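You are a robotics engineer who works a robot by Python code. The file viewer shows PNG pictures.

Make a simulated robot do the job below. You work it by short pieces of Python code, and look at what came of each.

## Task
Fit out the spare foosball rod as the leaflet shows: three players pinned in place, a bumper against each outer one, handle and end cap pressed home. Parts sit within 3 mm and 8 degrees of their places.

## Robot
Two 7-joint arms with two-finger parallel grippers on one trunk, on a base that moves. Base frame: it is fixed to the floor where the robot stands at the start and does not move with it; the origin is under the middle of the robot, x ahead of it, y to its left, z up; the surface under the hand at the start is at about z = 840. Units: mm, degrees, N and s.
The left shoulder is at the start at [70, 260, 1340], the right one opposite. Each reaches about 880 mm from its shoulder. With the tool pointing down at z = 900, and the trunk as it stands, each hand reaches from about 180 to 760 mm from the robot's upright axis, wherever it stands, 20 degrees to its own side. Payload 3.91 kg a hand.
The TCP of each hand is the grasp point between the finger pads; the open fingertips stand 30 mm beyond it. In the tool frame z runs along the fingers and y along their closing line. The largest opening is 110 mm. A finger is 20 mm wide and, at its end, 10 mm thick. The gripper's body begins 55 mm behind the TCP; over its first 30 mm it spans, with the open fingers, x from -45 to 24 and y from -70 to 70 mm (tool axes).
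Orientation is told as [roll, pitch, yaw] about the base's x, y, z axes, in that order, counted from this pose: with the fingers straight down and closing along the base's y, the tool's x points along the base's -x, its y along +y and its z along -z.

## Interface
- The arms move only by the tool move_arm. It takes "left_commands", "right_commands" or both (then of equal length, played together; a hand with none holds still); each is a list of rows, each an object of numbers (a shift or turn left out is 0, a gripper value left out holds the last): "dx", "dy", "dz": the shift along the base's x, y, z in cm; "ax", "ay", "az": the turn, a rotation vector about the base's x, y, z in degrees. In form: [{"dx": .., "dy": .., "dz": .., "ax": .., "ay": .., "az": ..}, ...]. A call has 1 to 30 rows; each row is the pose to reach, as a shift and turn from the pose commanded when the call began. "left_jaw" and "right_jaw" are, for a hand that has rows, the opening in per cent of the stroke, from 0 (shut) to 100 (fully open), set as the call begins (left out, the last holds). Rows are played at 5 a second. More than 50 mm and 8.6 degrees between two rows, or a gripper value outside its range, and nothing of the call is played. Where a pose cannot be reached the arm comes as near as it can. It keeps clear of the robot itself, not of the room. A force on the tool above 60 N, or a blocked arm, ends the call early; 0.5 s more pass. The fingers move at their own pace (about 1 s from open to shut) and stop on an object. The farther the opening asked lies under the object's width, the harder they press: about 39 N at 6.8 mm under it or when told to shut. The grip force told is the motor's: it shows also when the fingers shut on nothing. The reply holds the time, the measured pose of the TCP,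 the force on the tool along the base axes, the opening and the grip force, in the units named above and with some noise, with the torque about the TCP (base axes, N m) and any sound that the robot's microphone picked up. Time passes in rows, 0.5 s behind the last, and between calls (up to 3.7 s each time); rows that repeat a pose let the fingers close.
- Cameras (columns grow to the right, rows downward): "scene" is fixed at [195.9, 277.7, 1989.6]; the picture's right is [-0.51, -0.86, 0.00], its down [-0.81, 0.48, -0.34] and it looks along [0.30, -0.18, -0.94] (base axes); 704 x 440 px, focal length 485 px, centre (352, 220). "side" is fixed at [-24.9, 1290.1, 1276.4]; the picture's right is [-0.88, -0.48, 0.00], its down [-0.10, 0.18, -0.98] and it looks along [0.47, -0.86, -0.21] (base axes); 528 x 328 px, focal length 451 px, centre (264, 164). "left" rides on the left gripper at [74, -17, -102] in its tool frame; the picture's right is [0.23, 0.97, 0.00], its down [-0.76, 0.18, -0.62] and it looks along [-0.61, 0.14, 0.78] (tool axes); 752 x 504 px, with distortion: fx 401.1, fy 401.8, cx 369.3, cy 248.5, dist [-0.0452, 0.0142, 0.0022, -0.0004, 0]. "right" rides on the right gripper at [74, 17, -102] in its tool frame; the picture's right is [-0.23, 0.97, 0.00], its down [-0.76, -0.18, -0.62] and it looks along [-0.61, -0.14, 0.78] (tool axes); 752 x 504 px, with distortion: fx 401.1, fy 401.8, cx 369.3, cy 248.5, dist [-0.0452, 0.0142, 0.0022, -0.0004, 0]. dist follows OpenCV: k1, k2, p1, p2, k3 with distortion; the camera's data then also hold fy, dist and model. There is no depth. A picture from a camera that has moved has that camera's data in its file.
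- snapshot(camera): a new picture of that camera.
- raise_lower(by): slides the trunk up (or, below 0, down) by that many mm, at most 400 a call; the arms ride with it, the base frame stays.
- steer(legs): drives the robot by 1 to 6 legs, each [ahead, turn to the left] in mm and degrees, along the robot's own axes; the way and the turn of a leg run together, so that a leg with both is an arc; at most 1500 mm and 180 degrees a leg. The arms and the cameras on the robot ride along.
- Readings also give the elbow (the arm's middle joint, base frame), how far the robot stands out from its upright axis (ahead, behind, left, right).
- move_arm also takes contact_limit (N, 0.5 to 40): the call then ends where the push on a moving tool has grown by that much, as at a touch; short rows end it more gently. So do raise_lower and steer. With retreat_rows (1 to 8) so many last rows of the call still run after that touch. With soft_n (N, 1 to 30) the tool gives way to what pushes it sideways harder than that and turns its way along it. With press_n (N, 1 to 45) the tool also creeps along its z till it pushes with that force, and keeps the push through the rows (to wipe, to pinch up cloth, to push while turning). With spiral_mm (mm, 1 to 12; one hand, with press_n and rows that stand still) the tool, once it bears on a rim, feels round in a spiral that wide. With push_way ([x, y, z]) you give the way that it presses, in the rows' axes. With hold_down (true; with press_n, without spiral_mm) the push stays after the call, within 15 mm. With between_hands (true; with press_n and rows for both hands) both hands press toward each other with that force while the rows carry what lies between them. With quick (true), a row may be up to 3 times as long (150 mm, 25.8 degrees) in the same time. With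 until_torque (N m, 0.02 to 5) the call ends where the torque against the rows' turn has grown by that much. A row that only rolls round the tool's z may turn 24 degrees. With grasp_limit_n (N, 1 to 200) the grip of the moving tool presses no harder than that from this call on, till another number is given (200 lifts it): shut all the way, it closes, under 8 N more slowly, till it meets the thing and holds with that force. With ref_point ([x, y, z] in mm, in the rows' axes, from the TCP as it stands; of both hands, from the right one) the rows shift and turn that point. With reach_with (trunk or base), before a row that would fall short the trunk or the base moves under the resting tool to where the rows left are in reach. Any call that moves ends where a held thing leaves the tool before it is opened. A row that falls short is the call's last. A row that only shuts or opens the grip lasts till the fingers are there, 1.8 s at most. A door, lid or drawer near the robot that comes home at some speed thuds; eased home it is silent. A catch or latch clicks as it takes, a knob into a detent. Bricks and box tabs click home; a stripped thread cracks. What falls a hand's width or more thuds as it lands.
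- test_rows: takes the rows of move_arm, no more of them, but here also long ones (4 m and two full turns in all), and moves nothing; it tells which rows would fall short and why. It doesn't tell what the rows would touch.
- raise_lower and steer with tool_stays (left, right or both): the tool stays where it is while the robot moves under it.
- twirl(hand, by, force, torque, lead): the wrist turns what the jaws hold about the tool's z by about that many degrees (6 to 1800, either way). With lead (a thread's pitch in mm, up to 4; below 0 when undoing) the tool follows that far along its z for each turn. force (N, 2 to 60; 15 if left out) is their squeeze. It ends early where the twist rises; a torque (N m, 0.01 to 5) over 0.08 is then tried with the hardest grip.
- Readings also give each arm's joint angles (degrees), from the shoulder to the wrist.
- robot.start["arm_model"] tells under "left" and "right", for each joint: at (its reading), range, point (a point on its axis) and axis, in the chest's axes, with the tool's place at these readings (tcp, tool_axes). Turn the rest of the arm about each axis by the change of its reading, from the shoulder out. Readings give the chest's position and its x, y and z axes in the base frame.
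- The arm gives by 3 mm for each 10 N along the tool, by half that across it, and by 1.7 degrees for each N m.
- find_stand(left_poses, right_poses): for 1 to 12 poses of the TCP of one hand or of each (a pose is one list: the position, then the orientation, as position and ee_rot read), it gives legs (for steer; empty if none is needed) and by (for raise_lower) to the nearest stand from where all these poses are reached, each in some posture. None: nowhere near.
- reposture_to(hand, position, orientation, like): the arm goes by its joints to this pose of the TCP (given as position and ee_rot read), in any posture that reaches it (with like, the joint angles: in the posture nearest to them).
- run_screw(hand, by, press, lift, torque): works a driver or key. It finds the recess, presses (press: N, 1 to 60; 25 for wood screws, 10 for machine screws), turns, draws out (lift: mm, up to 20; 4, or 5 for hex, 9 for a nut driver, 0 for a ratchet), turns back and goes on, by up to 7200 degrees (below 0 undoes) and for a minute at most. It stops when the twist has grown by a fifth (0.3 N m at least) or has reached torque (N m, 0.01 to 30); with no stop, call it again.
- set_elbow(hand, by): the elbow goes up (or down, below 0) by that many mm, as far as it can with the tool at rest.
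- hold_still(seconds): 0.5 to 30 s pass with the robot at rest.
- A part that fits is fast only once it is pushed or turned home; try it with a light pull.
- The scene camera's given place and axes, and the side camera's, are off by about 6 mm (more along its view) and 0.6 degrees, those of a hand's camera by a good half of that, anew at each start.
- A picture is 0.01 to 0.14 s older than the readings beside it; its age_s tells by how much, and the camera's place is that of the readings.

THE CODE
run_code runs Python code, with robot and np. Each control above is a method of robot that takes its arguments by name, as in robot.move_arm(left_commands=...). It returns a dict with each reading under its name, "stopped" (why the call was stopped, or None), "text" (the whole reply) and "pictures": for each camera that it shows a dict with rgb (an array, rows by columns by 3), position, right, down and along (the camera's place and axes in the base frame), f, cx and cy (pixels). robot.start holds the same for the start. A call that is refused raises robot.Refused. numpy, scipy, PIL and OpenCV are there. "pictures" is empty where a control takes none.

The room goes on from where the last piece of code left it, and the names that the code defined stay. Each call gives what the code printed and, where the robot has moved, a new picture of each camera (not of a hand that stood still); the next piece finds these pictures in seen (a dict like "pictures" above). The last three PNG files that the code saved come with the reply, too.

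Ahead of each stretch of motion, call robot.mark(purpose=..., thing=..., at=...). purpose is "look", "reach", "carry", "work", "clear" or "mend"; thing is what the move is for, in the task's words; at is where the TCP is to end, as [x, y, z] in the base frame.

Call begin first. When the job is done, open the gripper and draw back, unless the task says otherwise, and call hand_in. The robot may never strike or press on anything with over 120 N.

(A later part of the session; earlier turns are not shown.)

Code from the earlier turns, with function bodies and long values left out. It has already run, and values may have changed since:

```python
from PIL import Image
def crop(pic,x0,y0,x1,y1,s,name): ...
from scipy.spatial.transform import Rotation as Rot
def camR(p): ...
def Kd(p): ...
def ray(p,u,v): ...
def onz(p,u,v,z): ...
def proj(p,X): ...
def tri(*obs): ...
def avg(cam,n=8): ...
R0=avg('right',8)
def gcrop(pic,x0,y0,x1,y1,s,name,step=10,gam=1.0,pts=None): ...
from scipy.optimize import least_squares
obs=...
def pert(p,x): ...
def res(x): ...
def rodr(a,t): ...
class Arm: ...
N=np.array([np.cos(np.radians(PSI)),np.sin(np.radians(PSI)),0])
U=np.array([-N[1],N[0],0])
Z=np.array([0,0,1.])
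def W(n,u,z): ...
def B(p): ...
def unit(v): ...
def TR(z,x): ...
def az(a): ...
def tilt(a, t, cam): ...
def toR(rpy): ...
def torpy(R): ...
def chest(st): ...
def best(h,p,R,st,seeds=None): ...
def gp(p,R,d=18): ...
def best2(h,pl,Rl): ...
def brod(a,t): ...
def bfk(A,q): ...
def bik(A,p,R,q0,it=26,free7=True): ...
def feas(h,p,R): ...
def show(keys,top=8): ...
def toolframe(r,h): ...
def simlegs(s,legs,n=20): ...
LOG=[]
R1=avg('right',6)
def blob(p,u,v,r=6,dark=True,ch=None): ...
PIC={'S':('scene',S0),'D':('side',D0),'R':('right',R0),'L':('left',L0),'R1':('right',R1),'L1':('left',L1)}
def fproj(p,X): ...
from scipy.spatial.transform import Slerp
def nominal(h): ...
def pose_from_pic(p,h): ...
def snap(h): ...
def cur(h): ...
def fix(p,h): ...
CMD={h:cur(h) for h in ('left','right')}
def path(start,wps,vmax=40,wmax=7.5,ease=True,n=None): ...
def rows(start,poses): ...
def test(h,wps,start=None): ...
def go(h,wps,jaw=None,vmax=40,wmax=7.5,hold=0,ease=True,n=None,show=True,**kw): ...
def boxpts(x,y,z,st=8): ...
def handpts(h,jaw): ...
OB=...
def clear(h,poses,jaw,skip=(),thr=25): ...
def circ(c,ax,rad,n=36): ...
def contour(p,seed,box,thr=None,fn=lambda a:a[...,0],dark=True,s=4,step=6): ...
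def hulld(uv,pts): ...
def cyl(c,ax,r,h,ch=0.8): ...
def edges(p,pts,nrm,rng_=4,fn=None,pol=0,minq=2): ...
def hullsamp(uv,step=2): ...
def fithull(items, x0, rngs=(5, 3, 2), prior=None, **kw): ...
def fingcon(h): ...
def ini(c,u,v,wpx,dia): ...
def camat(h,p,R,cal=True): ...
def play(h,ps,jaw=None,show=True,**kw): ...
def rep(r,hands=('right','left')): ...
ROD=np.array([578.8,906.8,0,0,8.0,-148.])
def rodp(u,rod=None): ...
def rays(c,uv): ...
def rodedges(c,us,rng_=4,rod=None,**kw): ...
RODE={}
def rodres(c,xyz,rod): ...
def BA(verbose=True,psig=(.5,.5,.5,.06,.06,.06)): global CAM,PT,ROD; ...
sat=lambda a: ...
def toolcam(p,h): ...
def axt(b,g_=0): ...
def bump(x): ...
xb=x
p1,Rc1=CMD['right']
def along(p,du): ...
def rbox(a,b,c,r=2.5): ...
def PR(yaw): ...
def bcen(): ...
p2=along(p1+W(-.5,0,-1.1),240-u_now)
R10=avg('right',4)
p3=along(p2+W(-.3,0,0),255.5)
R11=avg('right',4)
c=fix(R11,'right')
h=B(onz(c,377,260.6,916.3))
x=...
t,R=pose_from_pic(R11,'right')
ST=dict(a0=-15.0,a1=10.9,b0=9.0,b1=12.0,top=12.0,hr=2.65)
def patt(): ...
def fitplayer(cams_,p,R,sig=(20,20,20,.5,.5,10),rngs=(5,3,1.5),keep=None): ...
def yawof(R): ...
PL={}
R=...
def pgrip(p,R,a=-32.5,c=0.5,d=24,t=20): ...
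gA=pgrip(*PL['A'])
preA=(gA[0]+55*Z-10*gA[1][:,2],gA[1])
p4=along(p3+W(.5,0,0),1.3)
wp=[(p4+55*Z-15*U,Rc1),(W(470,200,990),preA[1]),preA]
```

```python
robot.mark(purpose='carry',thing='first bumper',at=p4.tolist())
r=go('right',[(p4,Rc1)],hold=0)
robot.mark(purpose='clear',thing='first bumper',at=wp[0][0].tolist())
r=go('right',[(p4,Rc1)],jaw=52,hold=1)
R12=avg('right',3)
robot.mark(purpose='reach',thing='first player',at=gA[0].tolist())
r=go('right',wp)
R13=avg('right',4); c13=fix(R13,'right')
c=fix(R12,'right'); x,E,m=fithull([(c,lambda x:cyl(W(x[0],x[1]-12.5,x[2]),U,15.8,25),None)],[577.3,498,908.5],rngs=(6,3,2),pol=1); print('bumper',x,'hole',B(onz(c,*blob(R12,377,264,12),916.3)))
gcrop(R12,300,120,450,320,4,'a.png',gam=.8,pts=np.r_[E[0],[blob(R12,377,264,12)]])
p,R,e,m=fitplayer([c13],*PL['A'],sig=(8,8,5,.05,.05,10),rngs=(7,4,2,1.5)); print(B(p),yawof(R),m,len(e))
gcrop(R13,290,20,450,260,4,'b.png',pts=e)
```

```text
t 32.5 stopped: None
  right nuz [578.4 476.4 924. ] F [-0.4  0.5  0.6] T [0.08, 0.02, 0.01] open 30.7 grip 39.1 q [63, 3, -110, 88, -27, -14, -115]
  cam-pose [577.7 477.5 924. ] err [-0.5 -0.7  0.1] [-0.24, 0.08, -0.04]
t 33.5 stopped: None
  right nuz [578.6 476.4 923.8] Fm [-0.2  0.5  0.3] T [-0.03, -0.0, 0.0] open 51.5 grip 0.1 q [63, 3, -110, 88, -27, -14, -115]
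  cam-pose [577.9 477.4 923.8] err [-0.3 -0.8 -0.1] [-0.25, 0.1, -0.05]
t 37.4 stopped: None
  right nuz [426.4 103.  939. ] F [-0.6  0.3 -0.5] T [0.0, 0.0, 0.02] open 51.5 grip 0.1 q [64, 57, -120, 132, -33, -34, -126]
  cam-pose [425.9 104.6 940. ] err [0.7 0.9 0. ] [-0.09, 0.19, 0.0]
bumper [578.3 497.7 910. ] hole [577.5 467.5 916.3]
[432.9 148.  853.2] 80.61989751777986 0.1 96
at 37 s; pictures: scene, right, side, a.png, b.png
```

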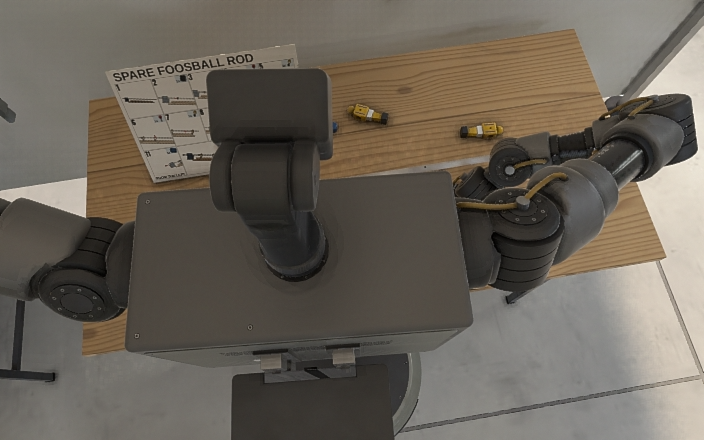

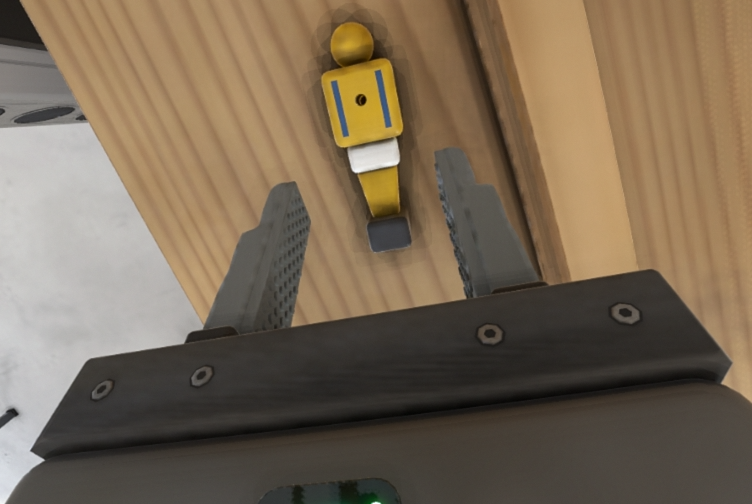

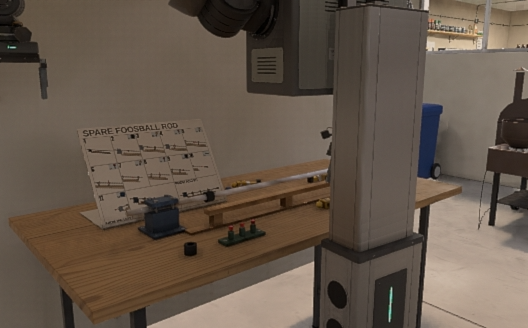

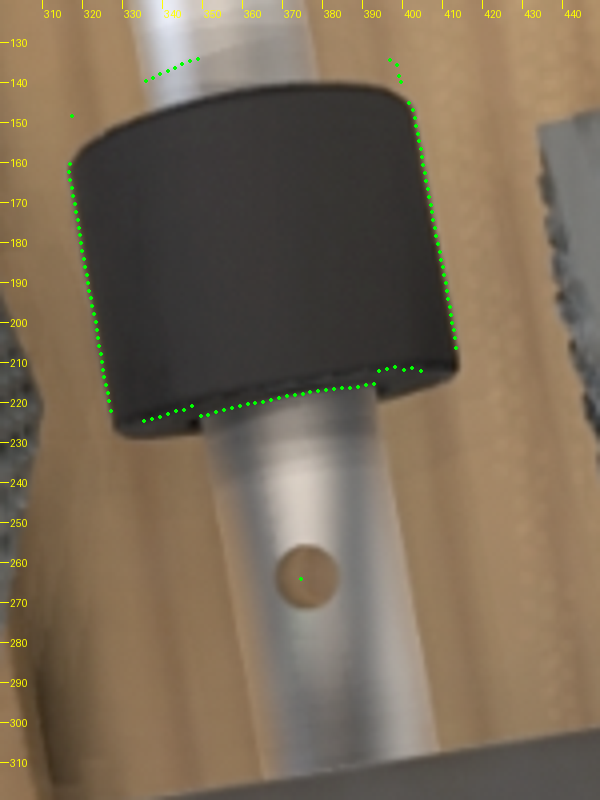

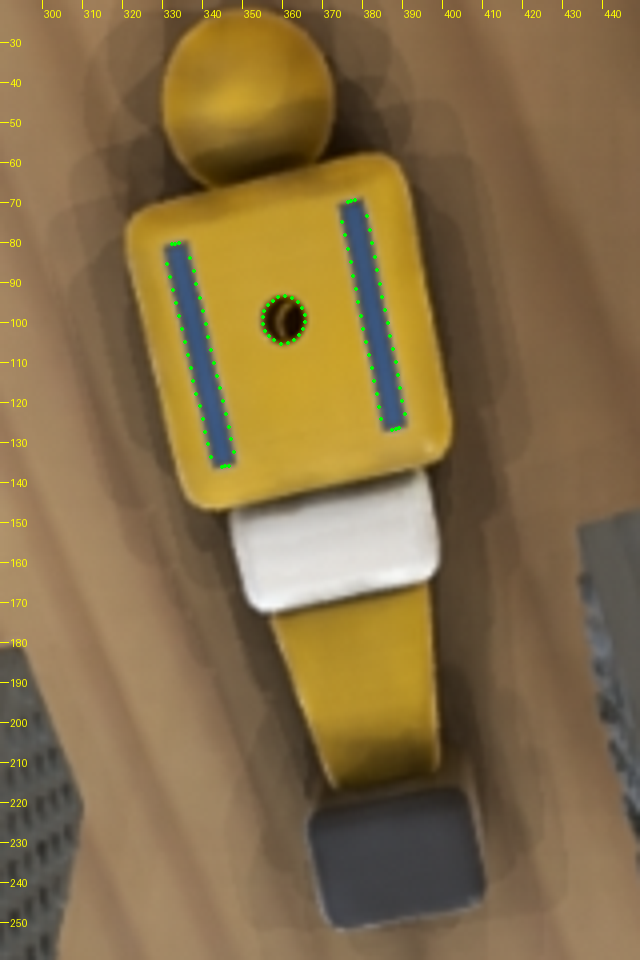

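```python
DR=Rot.from_rotvec(W(-.18,.05,0),degrees=True).as_matrix()
def shot(h,n=4,w=.75):
    p=avg(h,n); t,R=pose_from_pic(p,h); pc,Rc=CMD[h]
    q=dict(p); Rm=Slerp([0,1],Rot.from_matrix([R,Rc]))(.5).as_matrix(); c=camat(h,t*(1-w)+pc*w,Rm,cal=False)
    for k in ('position','right','down','along'): q[k]=c[k]
    q['cmd']=(pc.copy(),Rc.copy()); q['meas']=(t,R); return q
def cmdcam(p,h):
    c=camat(h,*p['cmd']); c['rgb']=p['rgb']; return c
R13['cmd']=CMD['right']; cc=cmdcam(R13,'right')
p,R,e,m=fitplayer([cc],p,R,sig=(8,8,5,.05,.05,10),rngs=(4,2,1.5)); print(B(p),yawof(R),m,len(e))
for k,(uv,dz) in dict(beltL=((347.5,150),8),beltR=((398,147),8),beltE=((376,168.5),8),torsoE=((368,142),10),torsoL=((326.5,105),10),torsoR=((396.5,95),10),footE=((391,248.5),16),footS=((386,218),16),footL=((368,238),16),footR=((409.5,232),16),head=((349,22.5),0)).items(): print(k,(onz(cc,*uv,p[2]+dz)-p)@R)
p[2]=852.8; gA=pgrip(p,R); OB.pop('A'); clear('right',[gA],52)
robot.mark(purpose='reach',thing='first player',at=gA[0].tolist())
r=go('right',[gA],vmax=22)
R14=shot('right'); pA,RA,e,m=fitplayer([cmdcam(R14,'right')],p,R,sig=(8,8,5,.05,.05,10),rngs=(7,4,2,1.5)); print(B(pA),yawof(RA),m,len(e),'in tool',gA[1].T@(pA-gA[0]))
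gcrop(R14,270,0,470,310,4,'b.png',pts=e)
```

```text
[432.4 147.2 853.3] 80.62885503669384 0.1 96
beltL [-21.8  11.8   8. ]
beltR [-25.5 -13.1   8. ]
beltE [-33.7  -0.3   8. ]
torsoE [-20.    0.7  10. ]
torsoL [ 1.1 16.6 10. ]
torsoR [ -1.6 -17.   10. ]
footE [-74.2  -0.1  16. ]
footS [-57.8  -0.8  16. ]
footL [-66.4  10.3  16. ]
footR [-67.2 -11.   16. ]
head [35.6 -1.2  0. ]
near: {('finger', 'table'): (5.2, 0), ('body', 'rail'): (20.8, 0)} of 1
t 38.4 stopped: None
  right nuz [424.8 108.3 875.3] F [-0.2  1.   0. ] T [-0.01, 0.02, -0.01] open 51.5 grip 0.0 q [55, 53, -120, 121, -24, -32, -135]
  cam-pose [425.8 108.6 875.8] err [ 0.1  1.6 -0.1] [-0.16, 0.31, 0.11]
[433.2 144.7 852.1] 80.47342301249604 0.08 96 in tool [28.   1.2 35.5]
at 38 s; pictures: scene, right, side, b.png
```

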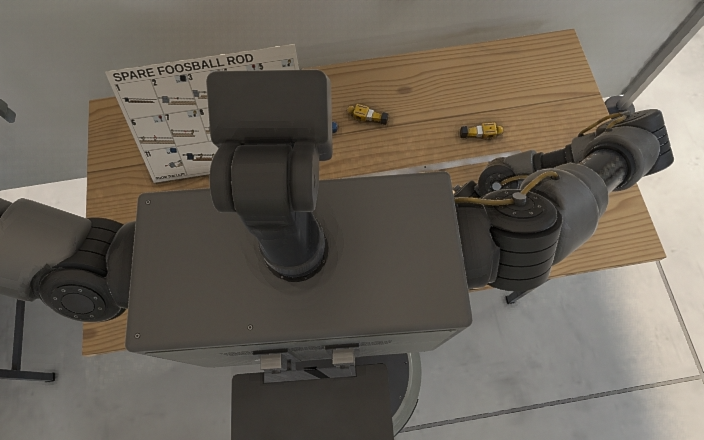

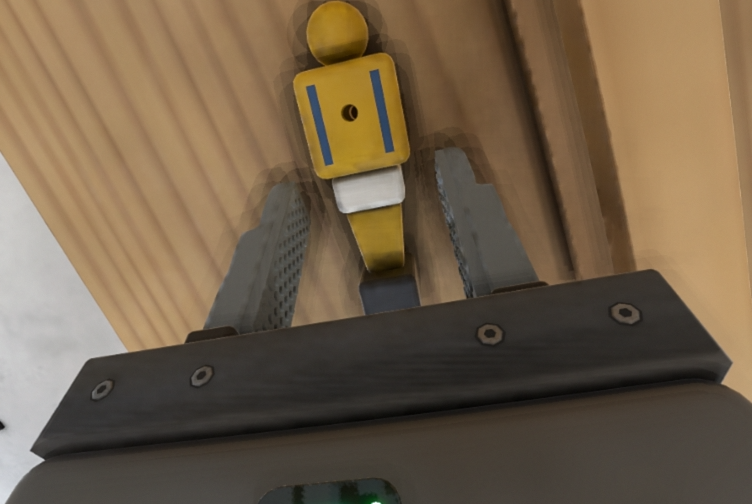

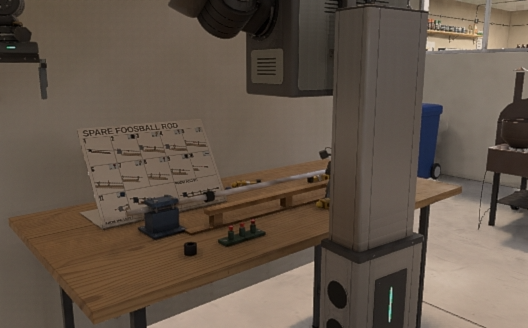

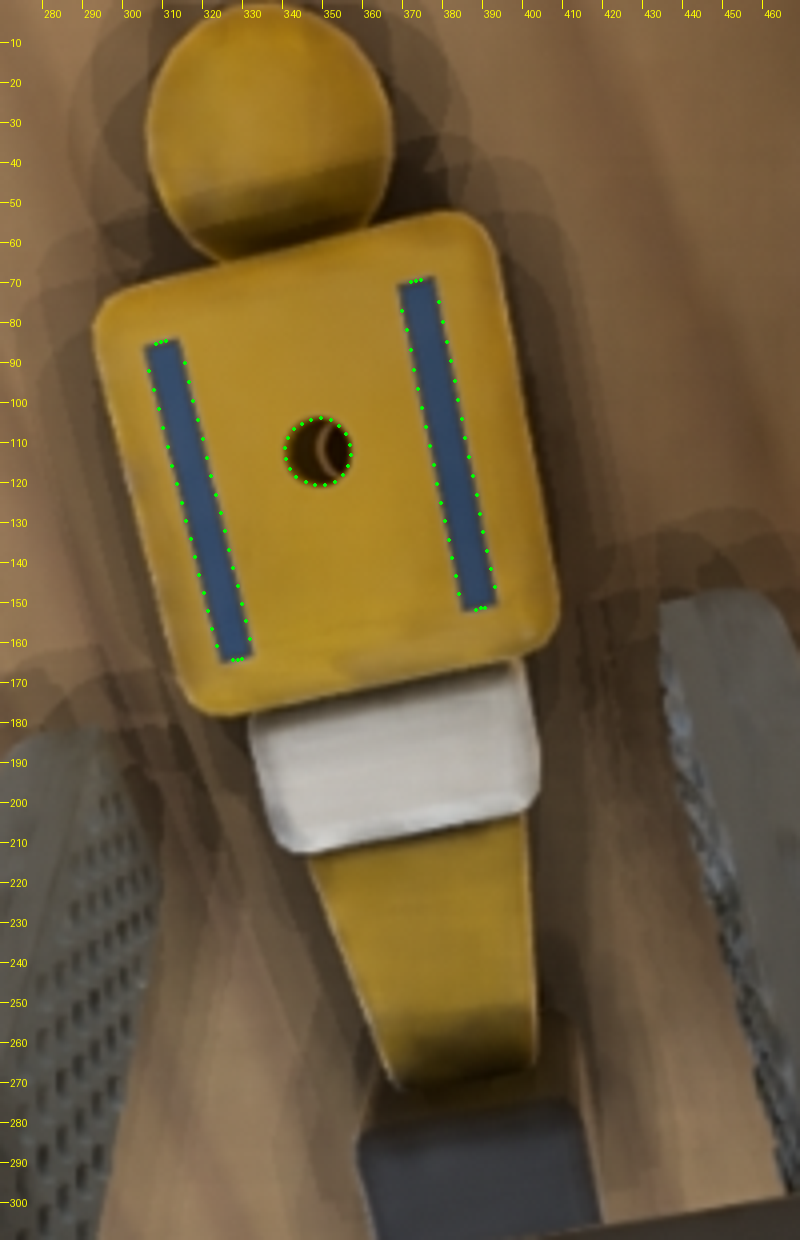

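```python
pA[2]=852.3; gA=pgrip(pA,RA,a=-32.8)
robot.mark(purpose='reach',thing='first player',at=gA[0].tolist())
r=go('right',[gA])
R15=shot('right'); p,R,e,m=fitplayer([cmdcam(R15,'right')],pA,RA,sig=(8,8,5,.05,.05,10),rngs=(7,4,2,1.5)); v=gA[1].T@(p-gA[0]); d=v[0]*np.cos(np.radians(20))+(v[2]-24)*np.sin(np.radians(20)); print('in tool',v,d)
if d>31.6:
    r=go('right',[gA],jaw=0,hold=3)
    R16=shot('right'); 
    def inhand(pic,h,p0,R0_,sig=(8,8,5,2,2,5)):
        p,R,e,m=fitplayer([toolcam(pic,h)],p0,R0_,sig=sig,rngs=(7,4,2,1.5)); return p,R,e,m
    RN=tilt(0,20,1).T@PR(0)
    ph,Rh,e,m=inhand(R16,'right',v,RN); print(np.round(ph,2).tolist(),np.round(Rot.from_matrix(RN.T@Rh).as_rotvec(degrees=True),2).tolist(),m,len(e))
    gcrop(R16,270,0,470,310,4,'b.png',pts=e)
```

```text
t 38.9 stopped: None
  right nuz [426.2 104.5 874.2] F [-0.  -0.4  1.2] T [0.01, -0.01, 0.01] open 51.5 grip 0.1 q [56, 54, -120, 121, -24, -32, -136]
  cam-pose [426.5 105.8 875. ] err [ 0.   1.5 -0.3] [-0.12, 0.25, 0.27]
in tool [31.2  0.4 34.5] 32.862578551712744
t 40.3 stopped: None
  right nuz [426.3 104.4 874.1] Fm [0.1 0.1 0.4] T [0.02, -0.02, 0.01] open 24.0 grip 38.5 q [56, 54, -120, 121, -24, -32, -135]
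  cam-pose [427.5 105.3 874.9] err [ 1.1  1.  -0.4] [-0.14, 0.26, -0.08]
[32.13, -0.02, 34.85] [-0.08, -0.27, 0.35] 0.08 96
at 40 s; pictures: scene, right, side, b.png
```

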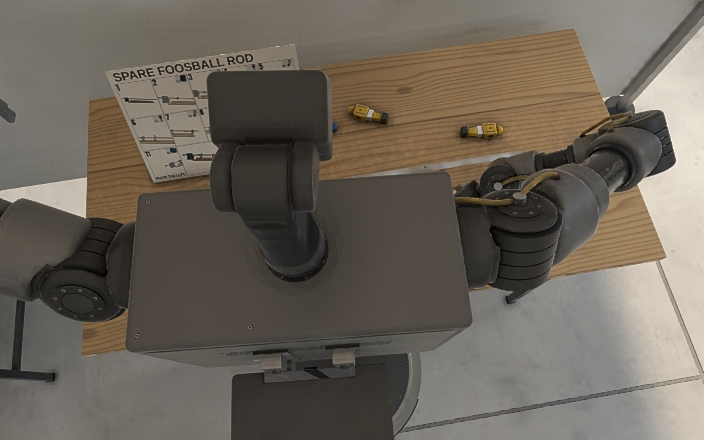

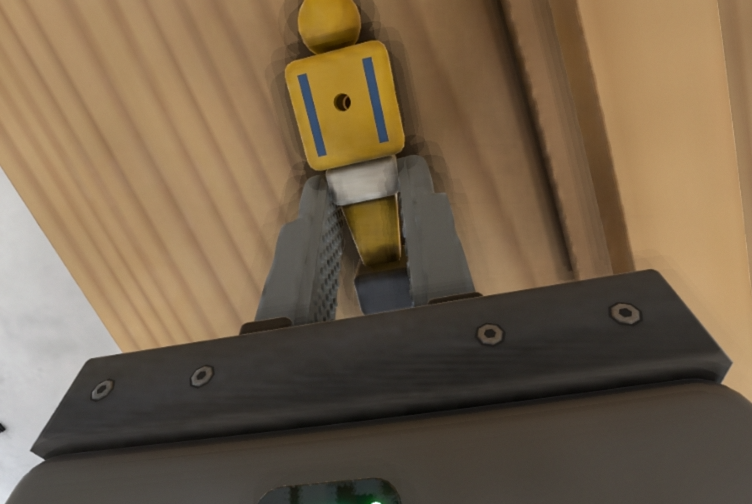

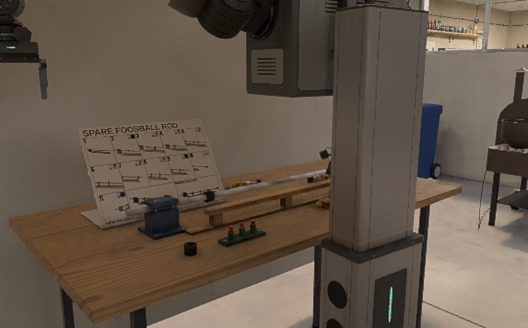

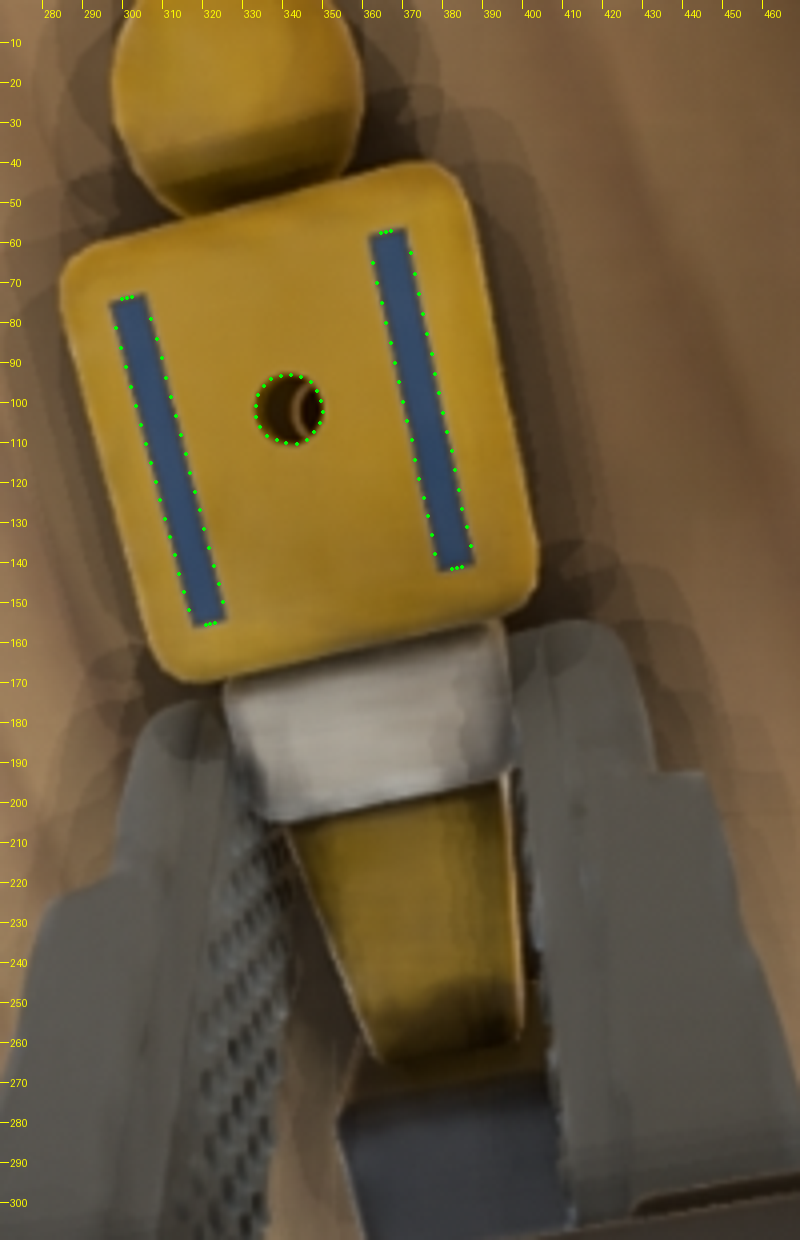

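```python
UR=unit(rodp(1)-rodp(0)); NR=unit(np.cross(UR,Z)); ZR=np.cross(NR,UR)
def tool_for(pp,Rp,ph,Rh): Rt=Rp@Rh.T; return pp-Rt@ph,Rt
def PRr(lift=0,yaw=0): return Rot.from_rotvec(Z*yaw,degrees=True).as_matrix()@Rot.from_rotvec(UR*lift,degrees=True).as_matrix()@np.array([NR,UR,ZR]).T
print('foot z at lift 1.5',(PRr(1.5)@[-66,0,0])[2])
PLP=np.r_[boxpts((-20,15),(-17,17),(-12,12),5),boxpts((-74,-20),(-12,12),(-12,17),5),boxpts((15,36),(-10,10),(-10,10),5)]
def clearobj(poses,P,skip=(),thr=25):
    out={};M=np.array([N,U,Z])
    for i,(p,R) in enumerate(poses):
        Q=(P@R.T+p)@M.T
        for o,b in OB.items():
            if o in skip: continue
            b=np.array(b,float); d=np.linalg.norm(np.maximum(0,np.maximum(b[:,0]-Q,Q-b[:,1])),axis=1).min()
            if d<out.get(o,(thr,))[0]: out[o]=(round(float(d),1),i)
    print('load near:',out)
OB['rod']=((569.5,585.5),(-152,746),(900,917)); OB['rail']=((495,523.5),(-54,549),(839,896))
t0_,Rt0=CMD['right']
pin0=tool_for(rodp(-190),PRr(1.5),ph,Rh)
wp=[(t0_+W(5,-15,70),Rt0),tool_for(W(545,-160,950),PRr(1.5,12),ph,Rh),tool_for(rodp(-195)+12*Z,PRr(1.5),ph,Rh),pin0]
ps=path(CMD['right'],wp); clear('right',ps,24); clearobj(path(CMD['right'],wp,vmax=10),PLP@Rh.T+ph)
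test('right',wp+[tool_for(rodp(u),PRr(1.5),ph,Rh) for u in (-100,0,100,200,300,400,440,470)])
```

```text
foot z at lift 1.5 1.727677485852288
near: {('finger', 'rod'): (21.7, 12)} of 13
load near: {'table': (8.6, 0), 'rod': (16.2, 40)}
right hand would fall short: row 13 (row 13: the arm would meet the robot's body; short by 10.0 mm and 0.0 degrees; the last pose is in reach with the trunk moved by -50.0 mm; with reach_with the robot looks for a place from which the rows are in reach)
at 40 s; pictures: scene, side
```

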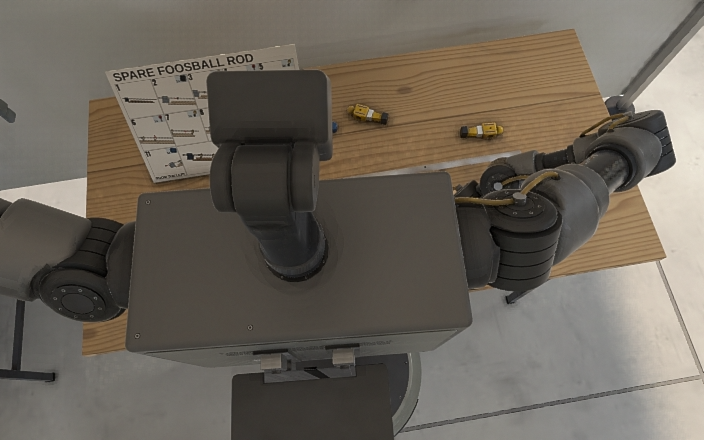

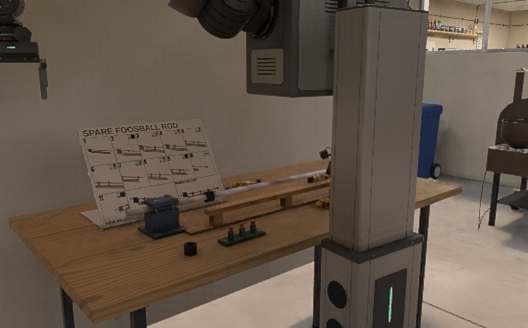

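```python
for dz in (50,70,90):
    w2=wp[:2]+[(p+dz*Z,R) for p,R in [pin0]+[tool_for(rodp(u),PRr(1.5),ph,Rh) for u in (-100,0,100,200,300,350,400,440,460,470,480,490,500)]]
    print(dz); test('right',w2)
print(LOG[-1]['chest position'],LOG[-1]['trunk travel left (down, up)'])
for dz in (0,50,70):
    Rl=tilt(0,0,-1)
    print('left',dz); test('left',[(W(450,700,1050+dz),Rl),(W(387,557,950+dz),Rl),(W(387,557,900+dz),Rl),(W(387,557,980+dz),Rl),(W(578,469,990+dz),Rl),(W(578,469,945+dz),Rl),(W(387,520,980+dz),Rl),(W(387,520,900+dz),Rl),(W(387,520,980+dz),Rl),(W(578,279,990+dz),Rl),(W(578,279,945+dz),Rl)])
```

```text
50
right hand would fall short: row 13, 14, 15, 16, 17 (row 13: joint 2, 5 at its end (1 is at the shoulder); short by 7.0 mm and 0.0 degrees; no clear posture reaches the last pose from here; it does with the base -100.0 mm ahead and 0.0 to the left; it does with the tool turned by [13.0, -5.0, 5.0] degrees about the base axes; with reach_with the robot looks for a place from which the rows are in reach)
70
right hand would fall short: row 13, 14, 15, 16, 17 (row 13: joint 2, 5 at its end (1 is at the shoulder); short by 12.0 mm and 0.0 degrees; no clear posture reaches the last pose from here; it does with the base -100.0 mm ahead and 0.0 to the left; it does with the tool turned by [13.0, -5.0, 5.0] degrees about the base axes; with reach_with the robot looks for a place from which the rows are in reach)
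90
right hand would fall short: row 13, 14, 15, 16, 17 (row 13: joint 2, 5 at its end (1 is at the shoulder); short by 18.0 mm and 0.0 degrees; no clear posture reaches the last pose from here; it does with the base -100.0 mm ahead and 0.0 to the left; it does with the tool turned by [13.0, -5.0, 5.0] degrees about the base axes; with reach_with the robot looks for a place from which the rows are in reach)
[313.3, 282.9, 1401.7] [-910.0, 30.0]
left 0
left hand would fall short: row 1, 2, 3, 4, 5, 6, 7, 8, 9, 10, 11 (row 1: joint 4 at its end (1 is at the shoulder); short by 94.0 mm and 2.0 degrees; the last pose is in reach with the trunk moved by -50.0 mm; with reach_with the robot looks for a place from which the rows are in reach)
left 50
left hand would fall short: row 1, 2, 3, 4, 5, 6, 7, 8, 9, 10, 11 (row 1: joint 4 at its end (1 is at the shoulder); short by 109.0 mm and 1.0 degrees; another posture of the arm reaches the last pose; with reach_with the robot looks for a place from which the rows are in reach)
left 70
left hand would fall short: row 1, 2, 3, 4, 5, 6, 7, 8, 9, 10, 11 (row 1: joint 4 at its end (1 is at the shoulder); short by 110.0 mm and 1.0 degrees; another posture of the arm reaches the last pose; with reach_with the robot looks for a place from which the rows are in reach)
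at 40 s; pictures: scene, side
```

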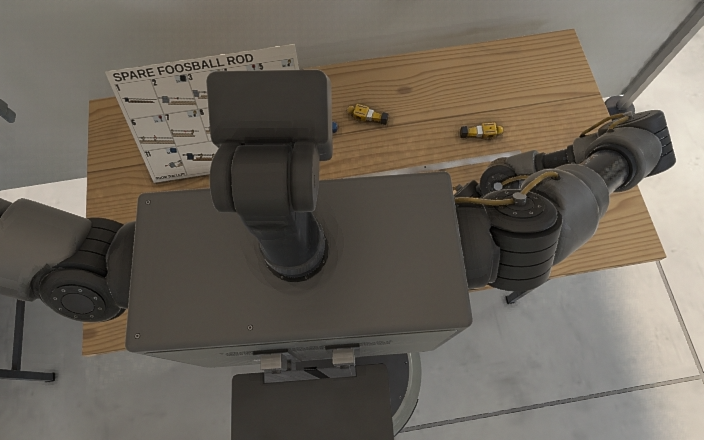

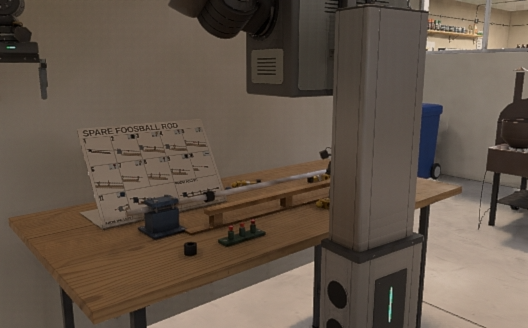

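```python
def basepose():
    v=np.mean([l['robot x, y, heading'] for l in LOG[-6:]],0); return v
BP=basepose(); print(BP)
def virt(wps,dh=0,dn=0,du=0,dz=0):
    b=np.array([BP[0],BP[1],0]); Rz=Rot.from_euler('z',-dh,degrees=True).as_matrix()
    return [(Rz@(p-b-W(dn,du,dz))+b,Rz@R) for p,R in wps]
sl=[tool_for(rodp(u),PRr(1.5),ph,Rh) for u in (-100,0,100,200,300,350,400,440,460,470,480,490,500,510)]
for dh in (6,10,14):
    print('dh',dh); test('right',[wp[0]]+virt(wp[1:]+sl,dh))
Rl=tilt(0,0,-1)
for dh in (0,10,14):
  for via in ([(W(640,760,1100),Rl),(W(560,600,1020),Rl)],):
    print('left',dh); test('left',virt(via+[(W(387,557,950),Rl),(W(387,557,900),Rl),(W(387,557,970),Rl),(W(578,469,990),Rl),(W(578,469,945),Rl)],dh))
```

```text
[314.8 280.6 -26.8]
dh 6
right hand would fall short: row 18, 19 (row 18: the arm would meet the robot's body; short by 13.0 mm and 0.0 degrees; the last pose is in reach with the trunk moved by -50.0 mm; with reach_with the robot looks for a place from which the rows are in reach)
dh 10
every row is in reach
dh 14
every row is in reach
left 0
left hand would fall short: row 2, 3, 4, 5, 6, 7 (row 2: joint 1, 2, 7 at its end (1 is at the shoulder); short by 75.0 mm and 1.0 degrees; another posture of the arm reaches the last pose; with reach_with the robot looks for a place from which the rows are in reach)
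left 10
left hand would fall short: row 2, 3, 4, 5, 6, 7 (row 2: joint 1, 2 at its end (1 is at the shoulder); short by 139.0 mm and 0.0 degrees; another posture of the arm reaches the last pose; with reach_with the robot looks for a place from which the rows are in reach)
left 14
left hand would fall short: row 2, 3, 4, 5, 6, 7 (row 2: joint 1, 2 at its end (1 is at the shoulder); short by 191.0 mm and 0.0 degrees; another posture of the arm reaches the last pose; with reach_with the robot looks for a place from which the rows are in reach)
at 40 s; pictures: scene, side
```

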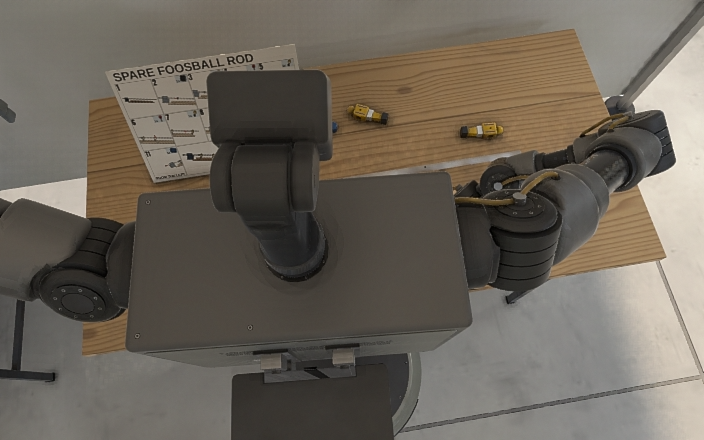

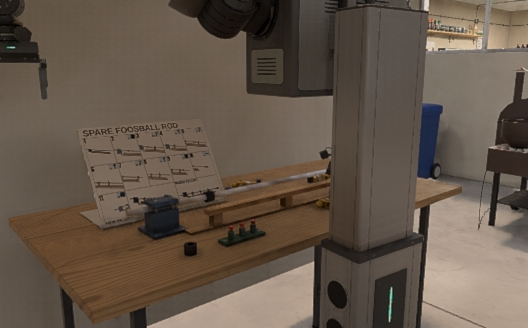

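```python
robot.mark(purpose='carry',thing='first player',at=pin0[0].tolist())
r=go('right',[wp[0]])
r=rep(robot.steer(legs=[[0,8]])); print(r['robot x, y, heading'],r['chest position'])
def resync(h):
    t,R=cur(h); l=LOG[-1]; t2,R2=toolframe(l,h); CMD[h]=((t+t2+R[:,2]*0)/2,Slerp([0,1],Rot.from_matrix([R,R2]))(.5).as_matrix())
for h in CMD: resync(h)
print([(h,B(CMD[h][0])) for h in CMD])
w2=wp[1:]; ps=path(CMD['right'],w2); clear('right',ps,24); clearobj(path(CMD['right'],w2,vmax=10),PLP@Rh.T+ph); test('right',w2+sl[:-1])
```

```text
t 41.3 stopped: None
  right nuz [430.3  89.3 944.5] F [-0.7  0.5 -0.7] T [-0.03, 0.04, -0.02] open 24.0 grip 39.1 q [65, 60, -120, 131, -34, -31, -127]
  cam-pose [430.5  91.4 944.5] err [-0.9  2.1 -0.9] [-0.24, 0.2, -0.08]
t 42.8 stopped: None
  right nuz [467.5 127.3 944.4] F [-1.   0.3 -0.7] T [-0.04, -0.04, 0.01] open 24.0 grip 39.5 q [65, 60, -120, 131, -34, -31, -127]
  left nuz [ 597.4 1015.5 1232.7] F [ 0.1 -0.5 -0.8] T [-0.03, -0.01, 0.03] open 109.8 grip 0.1 q [-31, 122, 12, 89, -66, 27, 107]
[312.3, 286.3, -18.5] [315.1, 285.2, 1400.9]
[('left', array([ 597.6, 1016.3, 1232.3])), ('right', array([467.9, 127.7, 944.6]))]
near: {('finger', 'rail'): (23.8, 0), ('finger', 'rod'): (21.7, 12)} of 13
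load near: {'rail': (18.3, 0), 'rod': (15.9, 38)}
every row is in reach
at 43 s; pictures: scene, right, left, side
```

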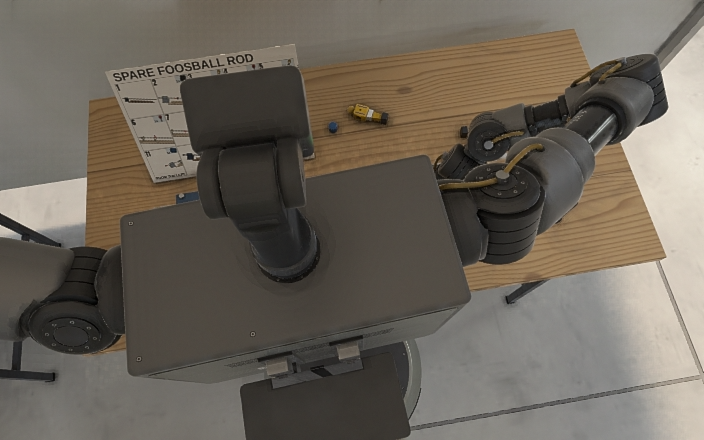

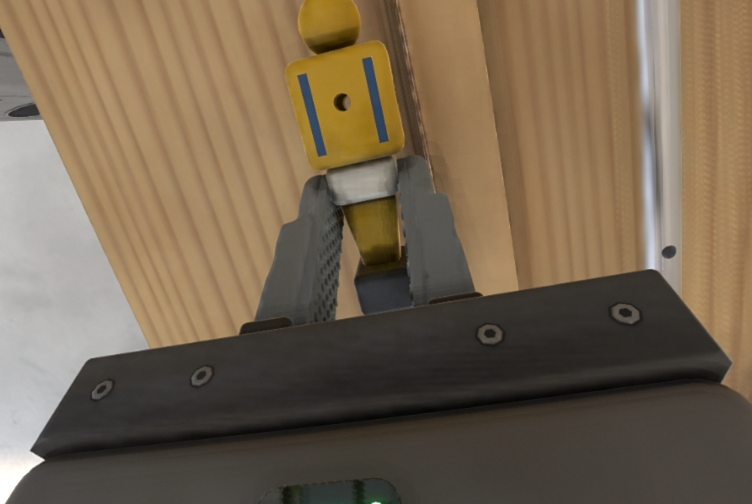

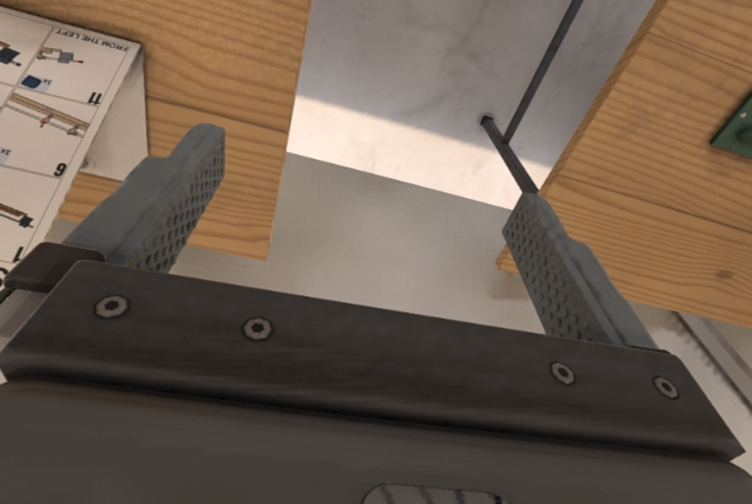

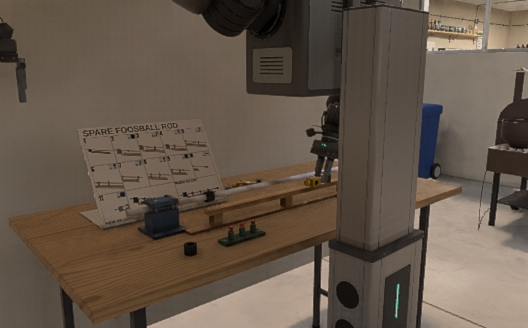

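```python
R17=shot('right',w=.3); PIC['R17']=('right',R17); obs['h3']['R17']=blob(R17,669,251.5,10)
pin0=tool_for(rodp(-180),PRr(1.5),ph,Rh)
w2=[w2[0],tool_for(rodp(-190)+12*Z,PRr(1.5),ph,Rh),pin0]
robot.mark(purpose='carry',thing='first player',at=pin0[0].tolist())
r=go('right',w2)
R18=shot('right'); ph,Rh,e,m=inhand(R18,'right',ph,Rh); print(np.round(ph,2).tolist(),np.round(Rot.from_matrix(RN.T@Rh).as_rotvec(degrees=True),2).tolist(),m,len(e))
cc=cmdcam(R18,'right')
tippts=lambda rod=None: np.r_[circ(rodp(ROD[5]),UR,5.9,16),circ(rodp(ROD[5]+2),UR,7.9,24)]
gcrop(R18,130,40,420,220,5,'a.png',pts=np.r_[fproj(cc,tippts()),e],gam=.9)
```

```text
t 45.8 stopped: None
  right nuz [ 534.7 -181.4  931.5] F [-0.8  0.2 -0.1] T [-0.0, 0.01, -0.03] open 24.0 grip 39.0 q [66, 87, -119, 106, -19, -18, -80]
  cam-pose [ 536.2 -181.1  932.6] err [ 0.6 -1.4  0.9] [0.04, 0.05, 0.0]
[32.13, -0.04, 34.89] [-0.01, -0.48, 0.32] 0.11 96
at 46 s; pictures: scene, right, side, a.png
```

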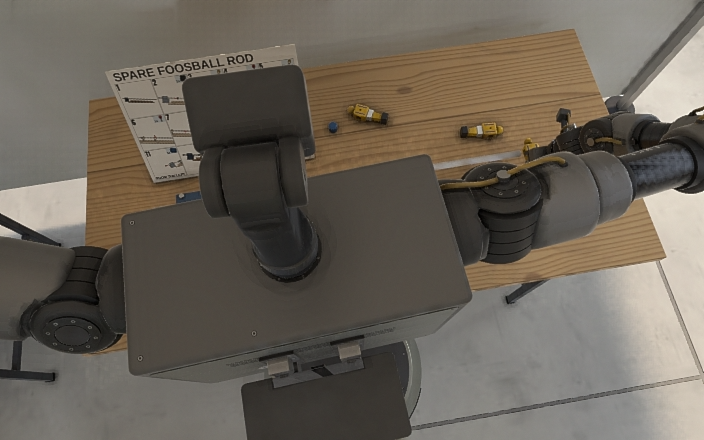

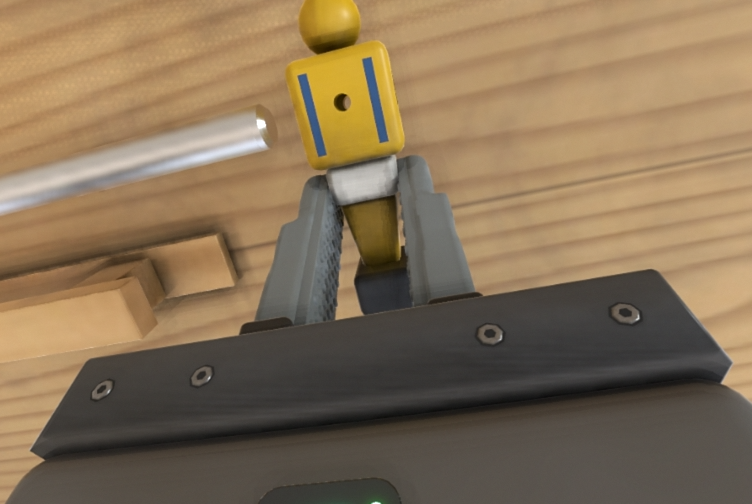

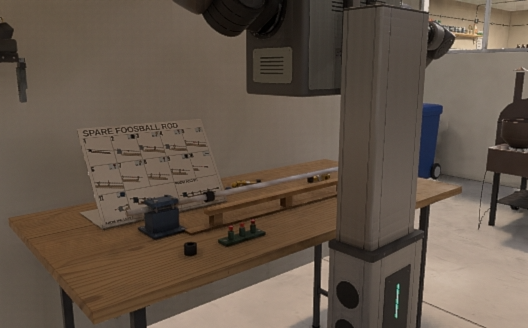

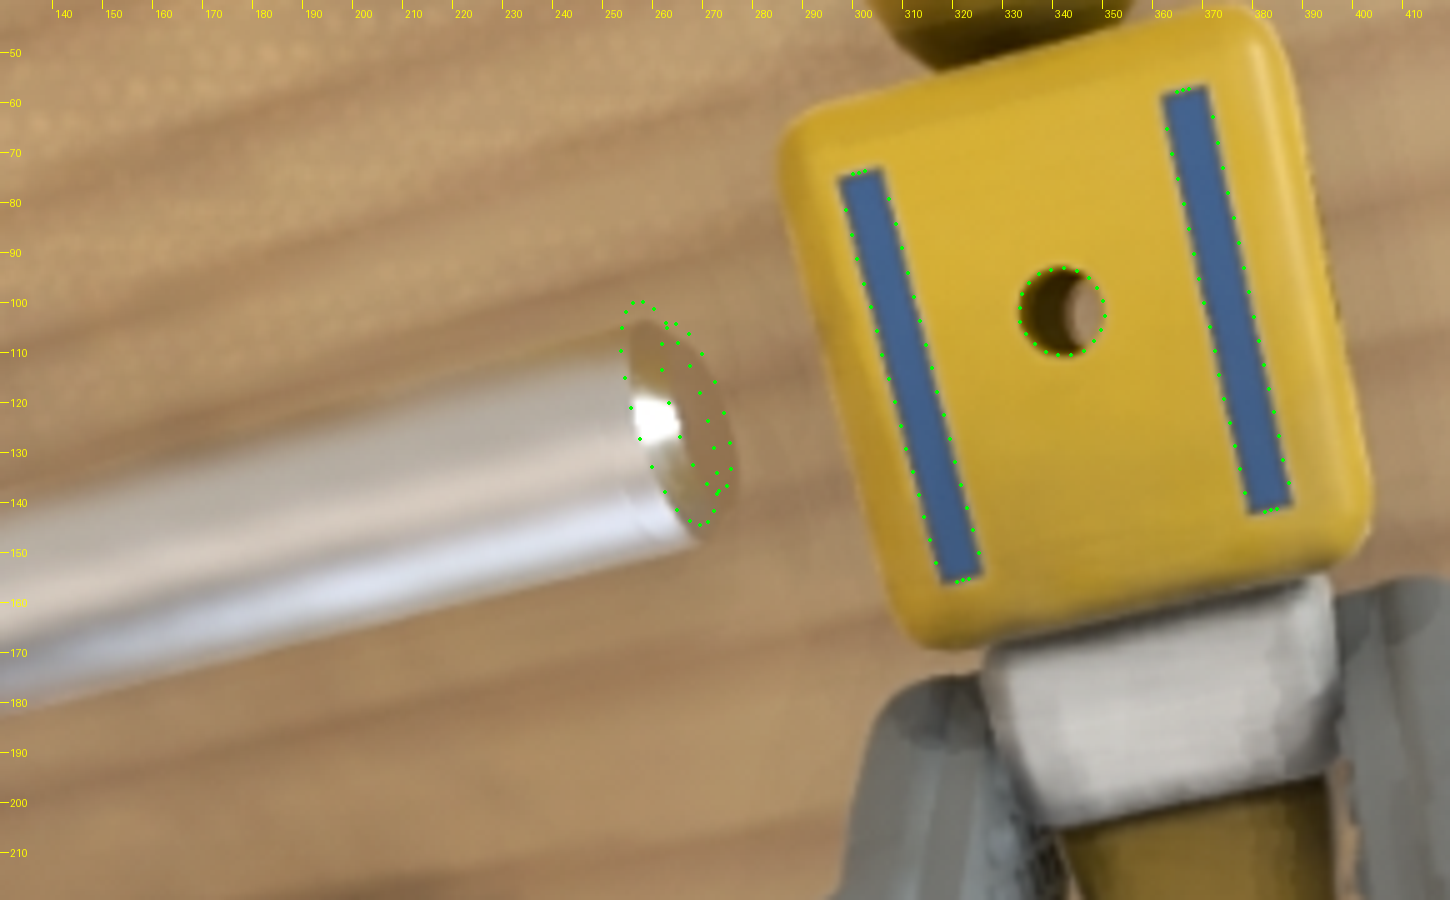

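```python
def rodoff(cc,us,x0=(0,0)):
    # sideways offset (mm) and slope (mm/m) of the rod as seen from the commanded pose, from both outline edges
    rod=ROD.copy(); rod[4]=7.9; um=np.mean(us); x=np.array(x0,float)
    def mk(x): r_=rod.copy(); r_[2]+=x[1]; r_[0]+=x[0]-x[1]*um/1000; return r_
    for rg in (6,3,1.5):
        e=rodedges(cc,us,rg,rod=mk(x),minq=2); xyz=rays(cc,e)
        s=least_squares(lambda x:np.r_[rodres(cc,xyz,mk(x)),x[1]/10],x,loss='cauchy',f_scale=.4); x=s.x
    return x,e
x,e=rodoff(cc,np.arange(-147,-70,2.),(-1.3,0)); print(x); gcrop(R18,0,80,300,230,4,'a.png',pts=e)
off=W(x[0],0,0)
def ptool(u,lift=1.5,off=np.zeros(3)): return tool_for(rodp(u)+off,PRr(lift),ph,Rh)
robot.mark(purpose='work',thing='first player onto the rod',at=ptool(-125,1.5,off)[0].tolist())
r=go('right',[ptool(-173,1.5,off),ptool(-125,1.5,off)],vmax=7,ease=False,hold=3,contact_limit=12)
R19=shot('right'); p_,R_,e,m=inhand(R19,'right',ph,Rh); print(np.round(p_,2).tolist(),np.round(Rot.from_matrix(RN.T@R_).as_rotvec(degrees=True),2).tolist(),m,len(e))
gcrop(R19,200,30,490,220,5,'b.png',gam=.9)
```

```text
[-1.4 -1.2]
t 48.8 stopped: None
  right nuz [ 534.1 -127.6  932.2] Fm [-0.2 -1.4  3.4] T [0.0, -0.17, -0.05] open 24.0 grip 38.9 q [64, 84, -118, 114, -20, -27, -75]
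  cam-pose [ 533.7 -125.3  932.5] err [-0.6 -0.6  0.7] [0.08, -0.3, -0.15]
[32.17, -0.02, 34.84] [0.03, -0.59, 0.3] 0.11 96
at 49 s; pictures: scene, right, side, a.png, b.png
```

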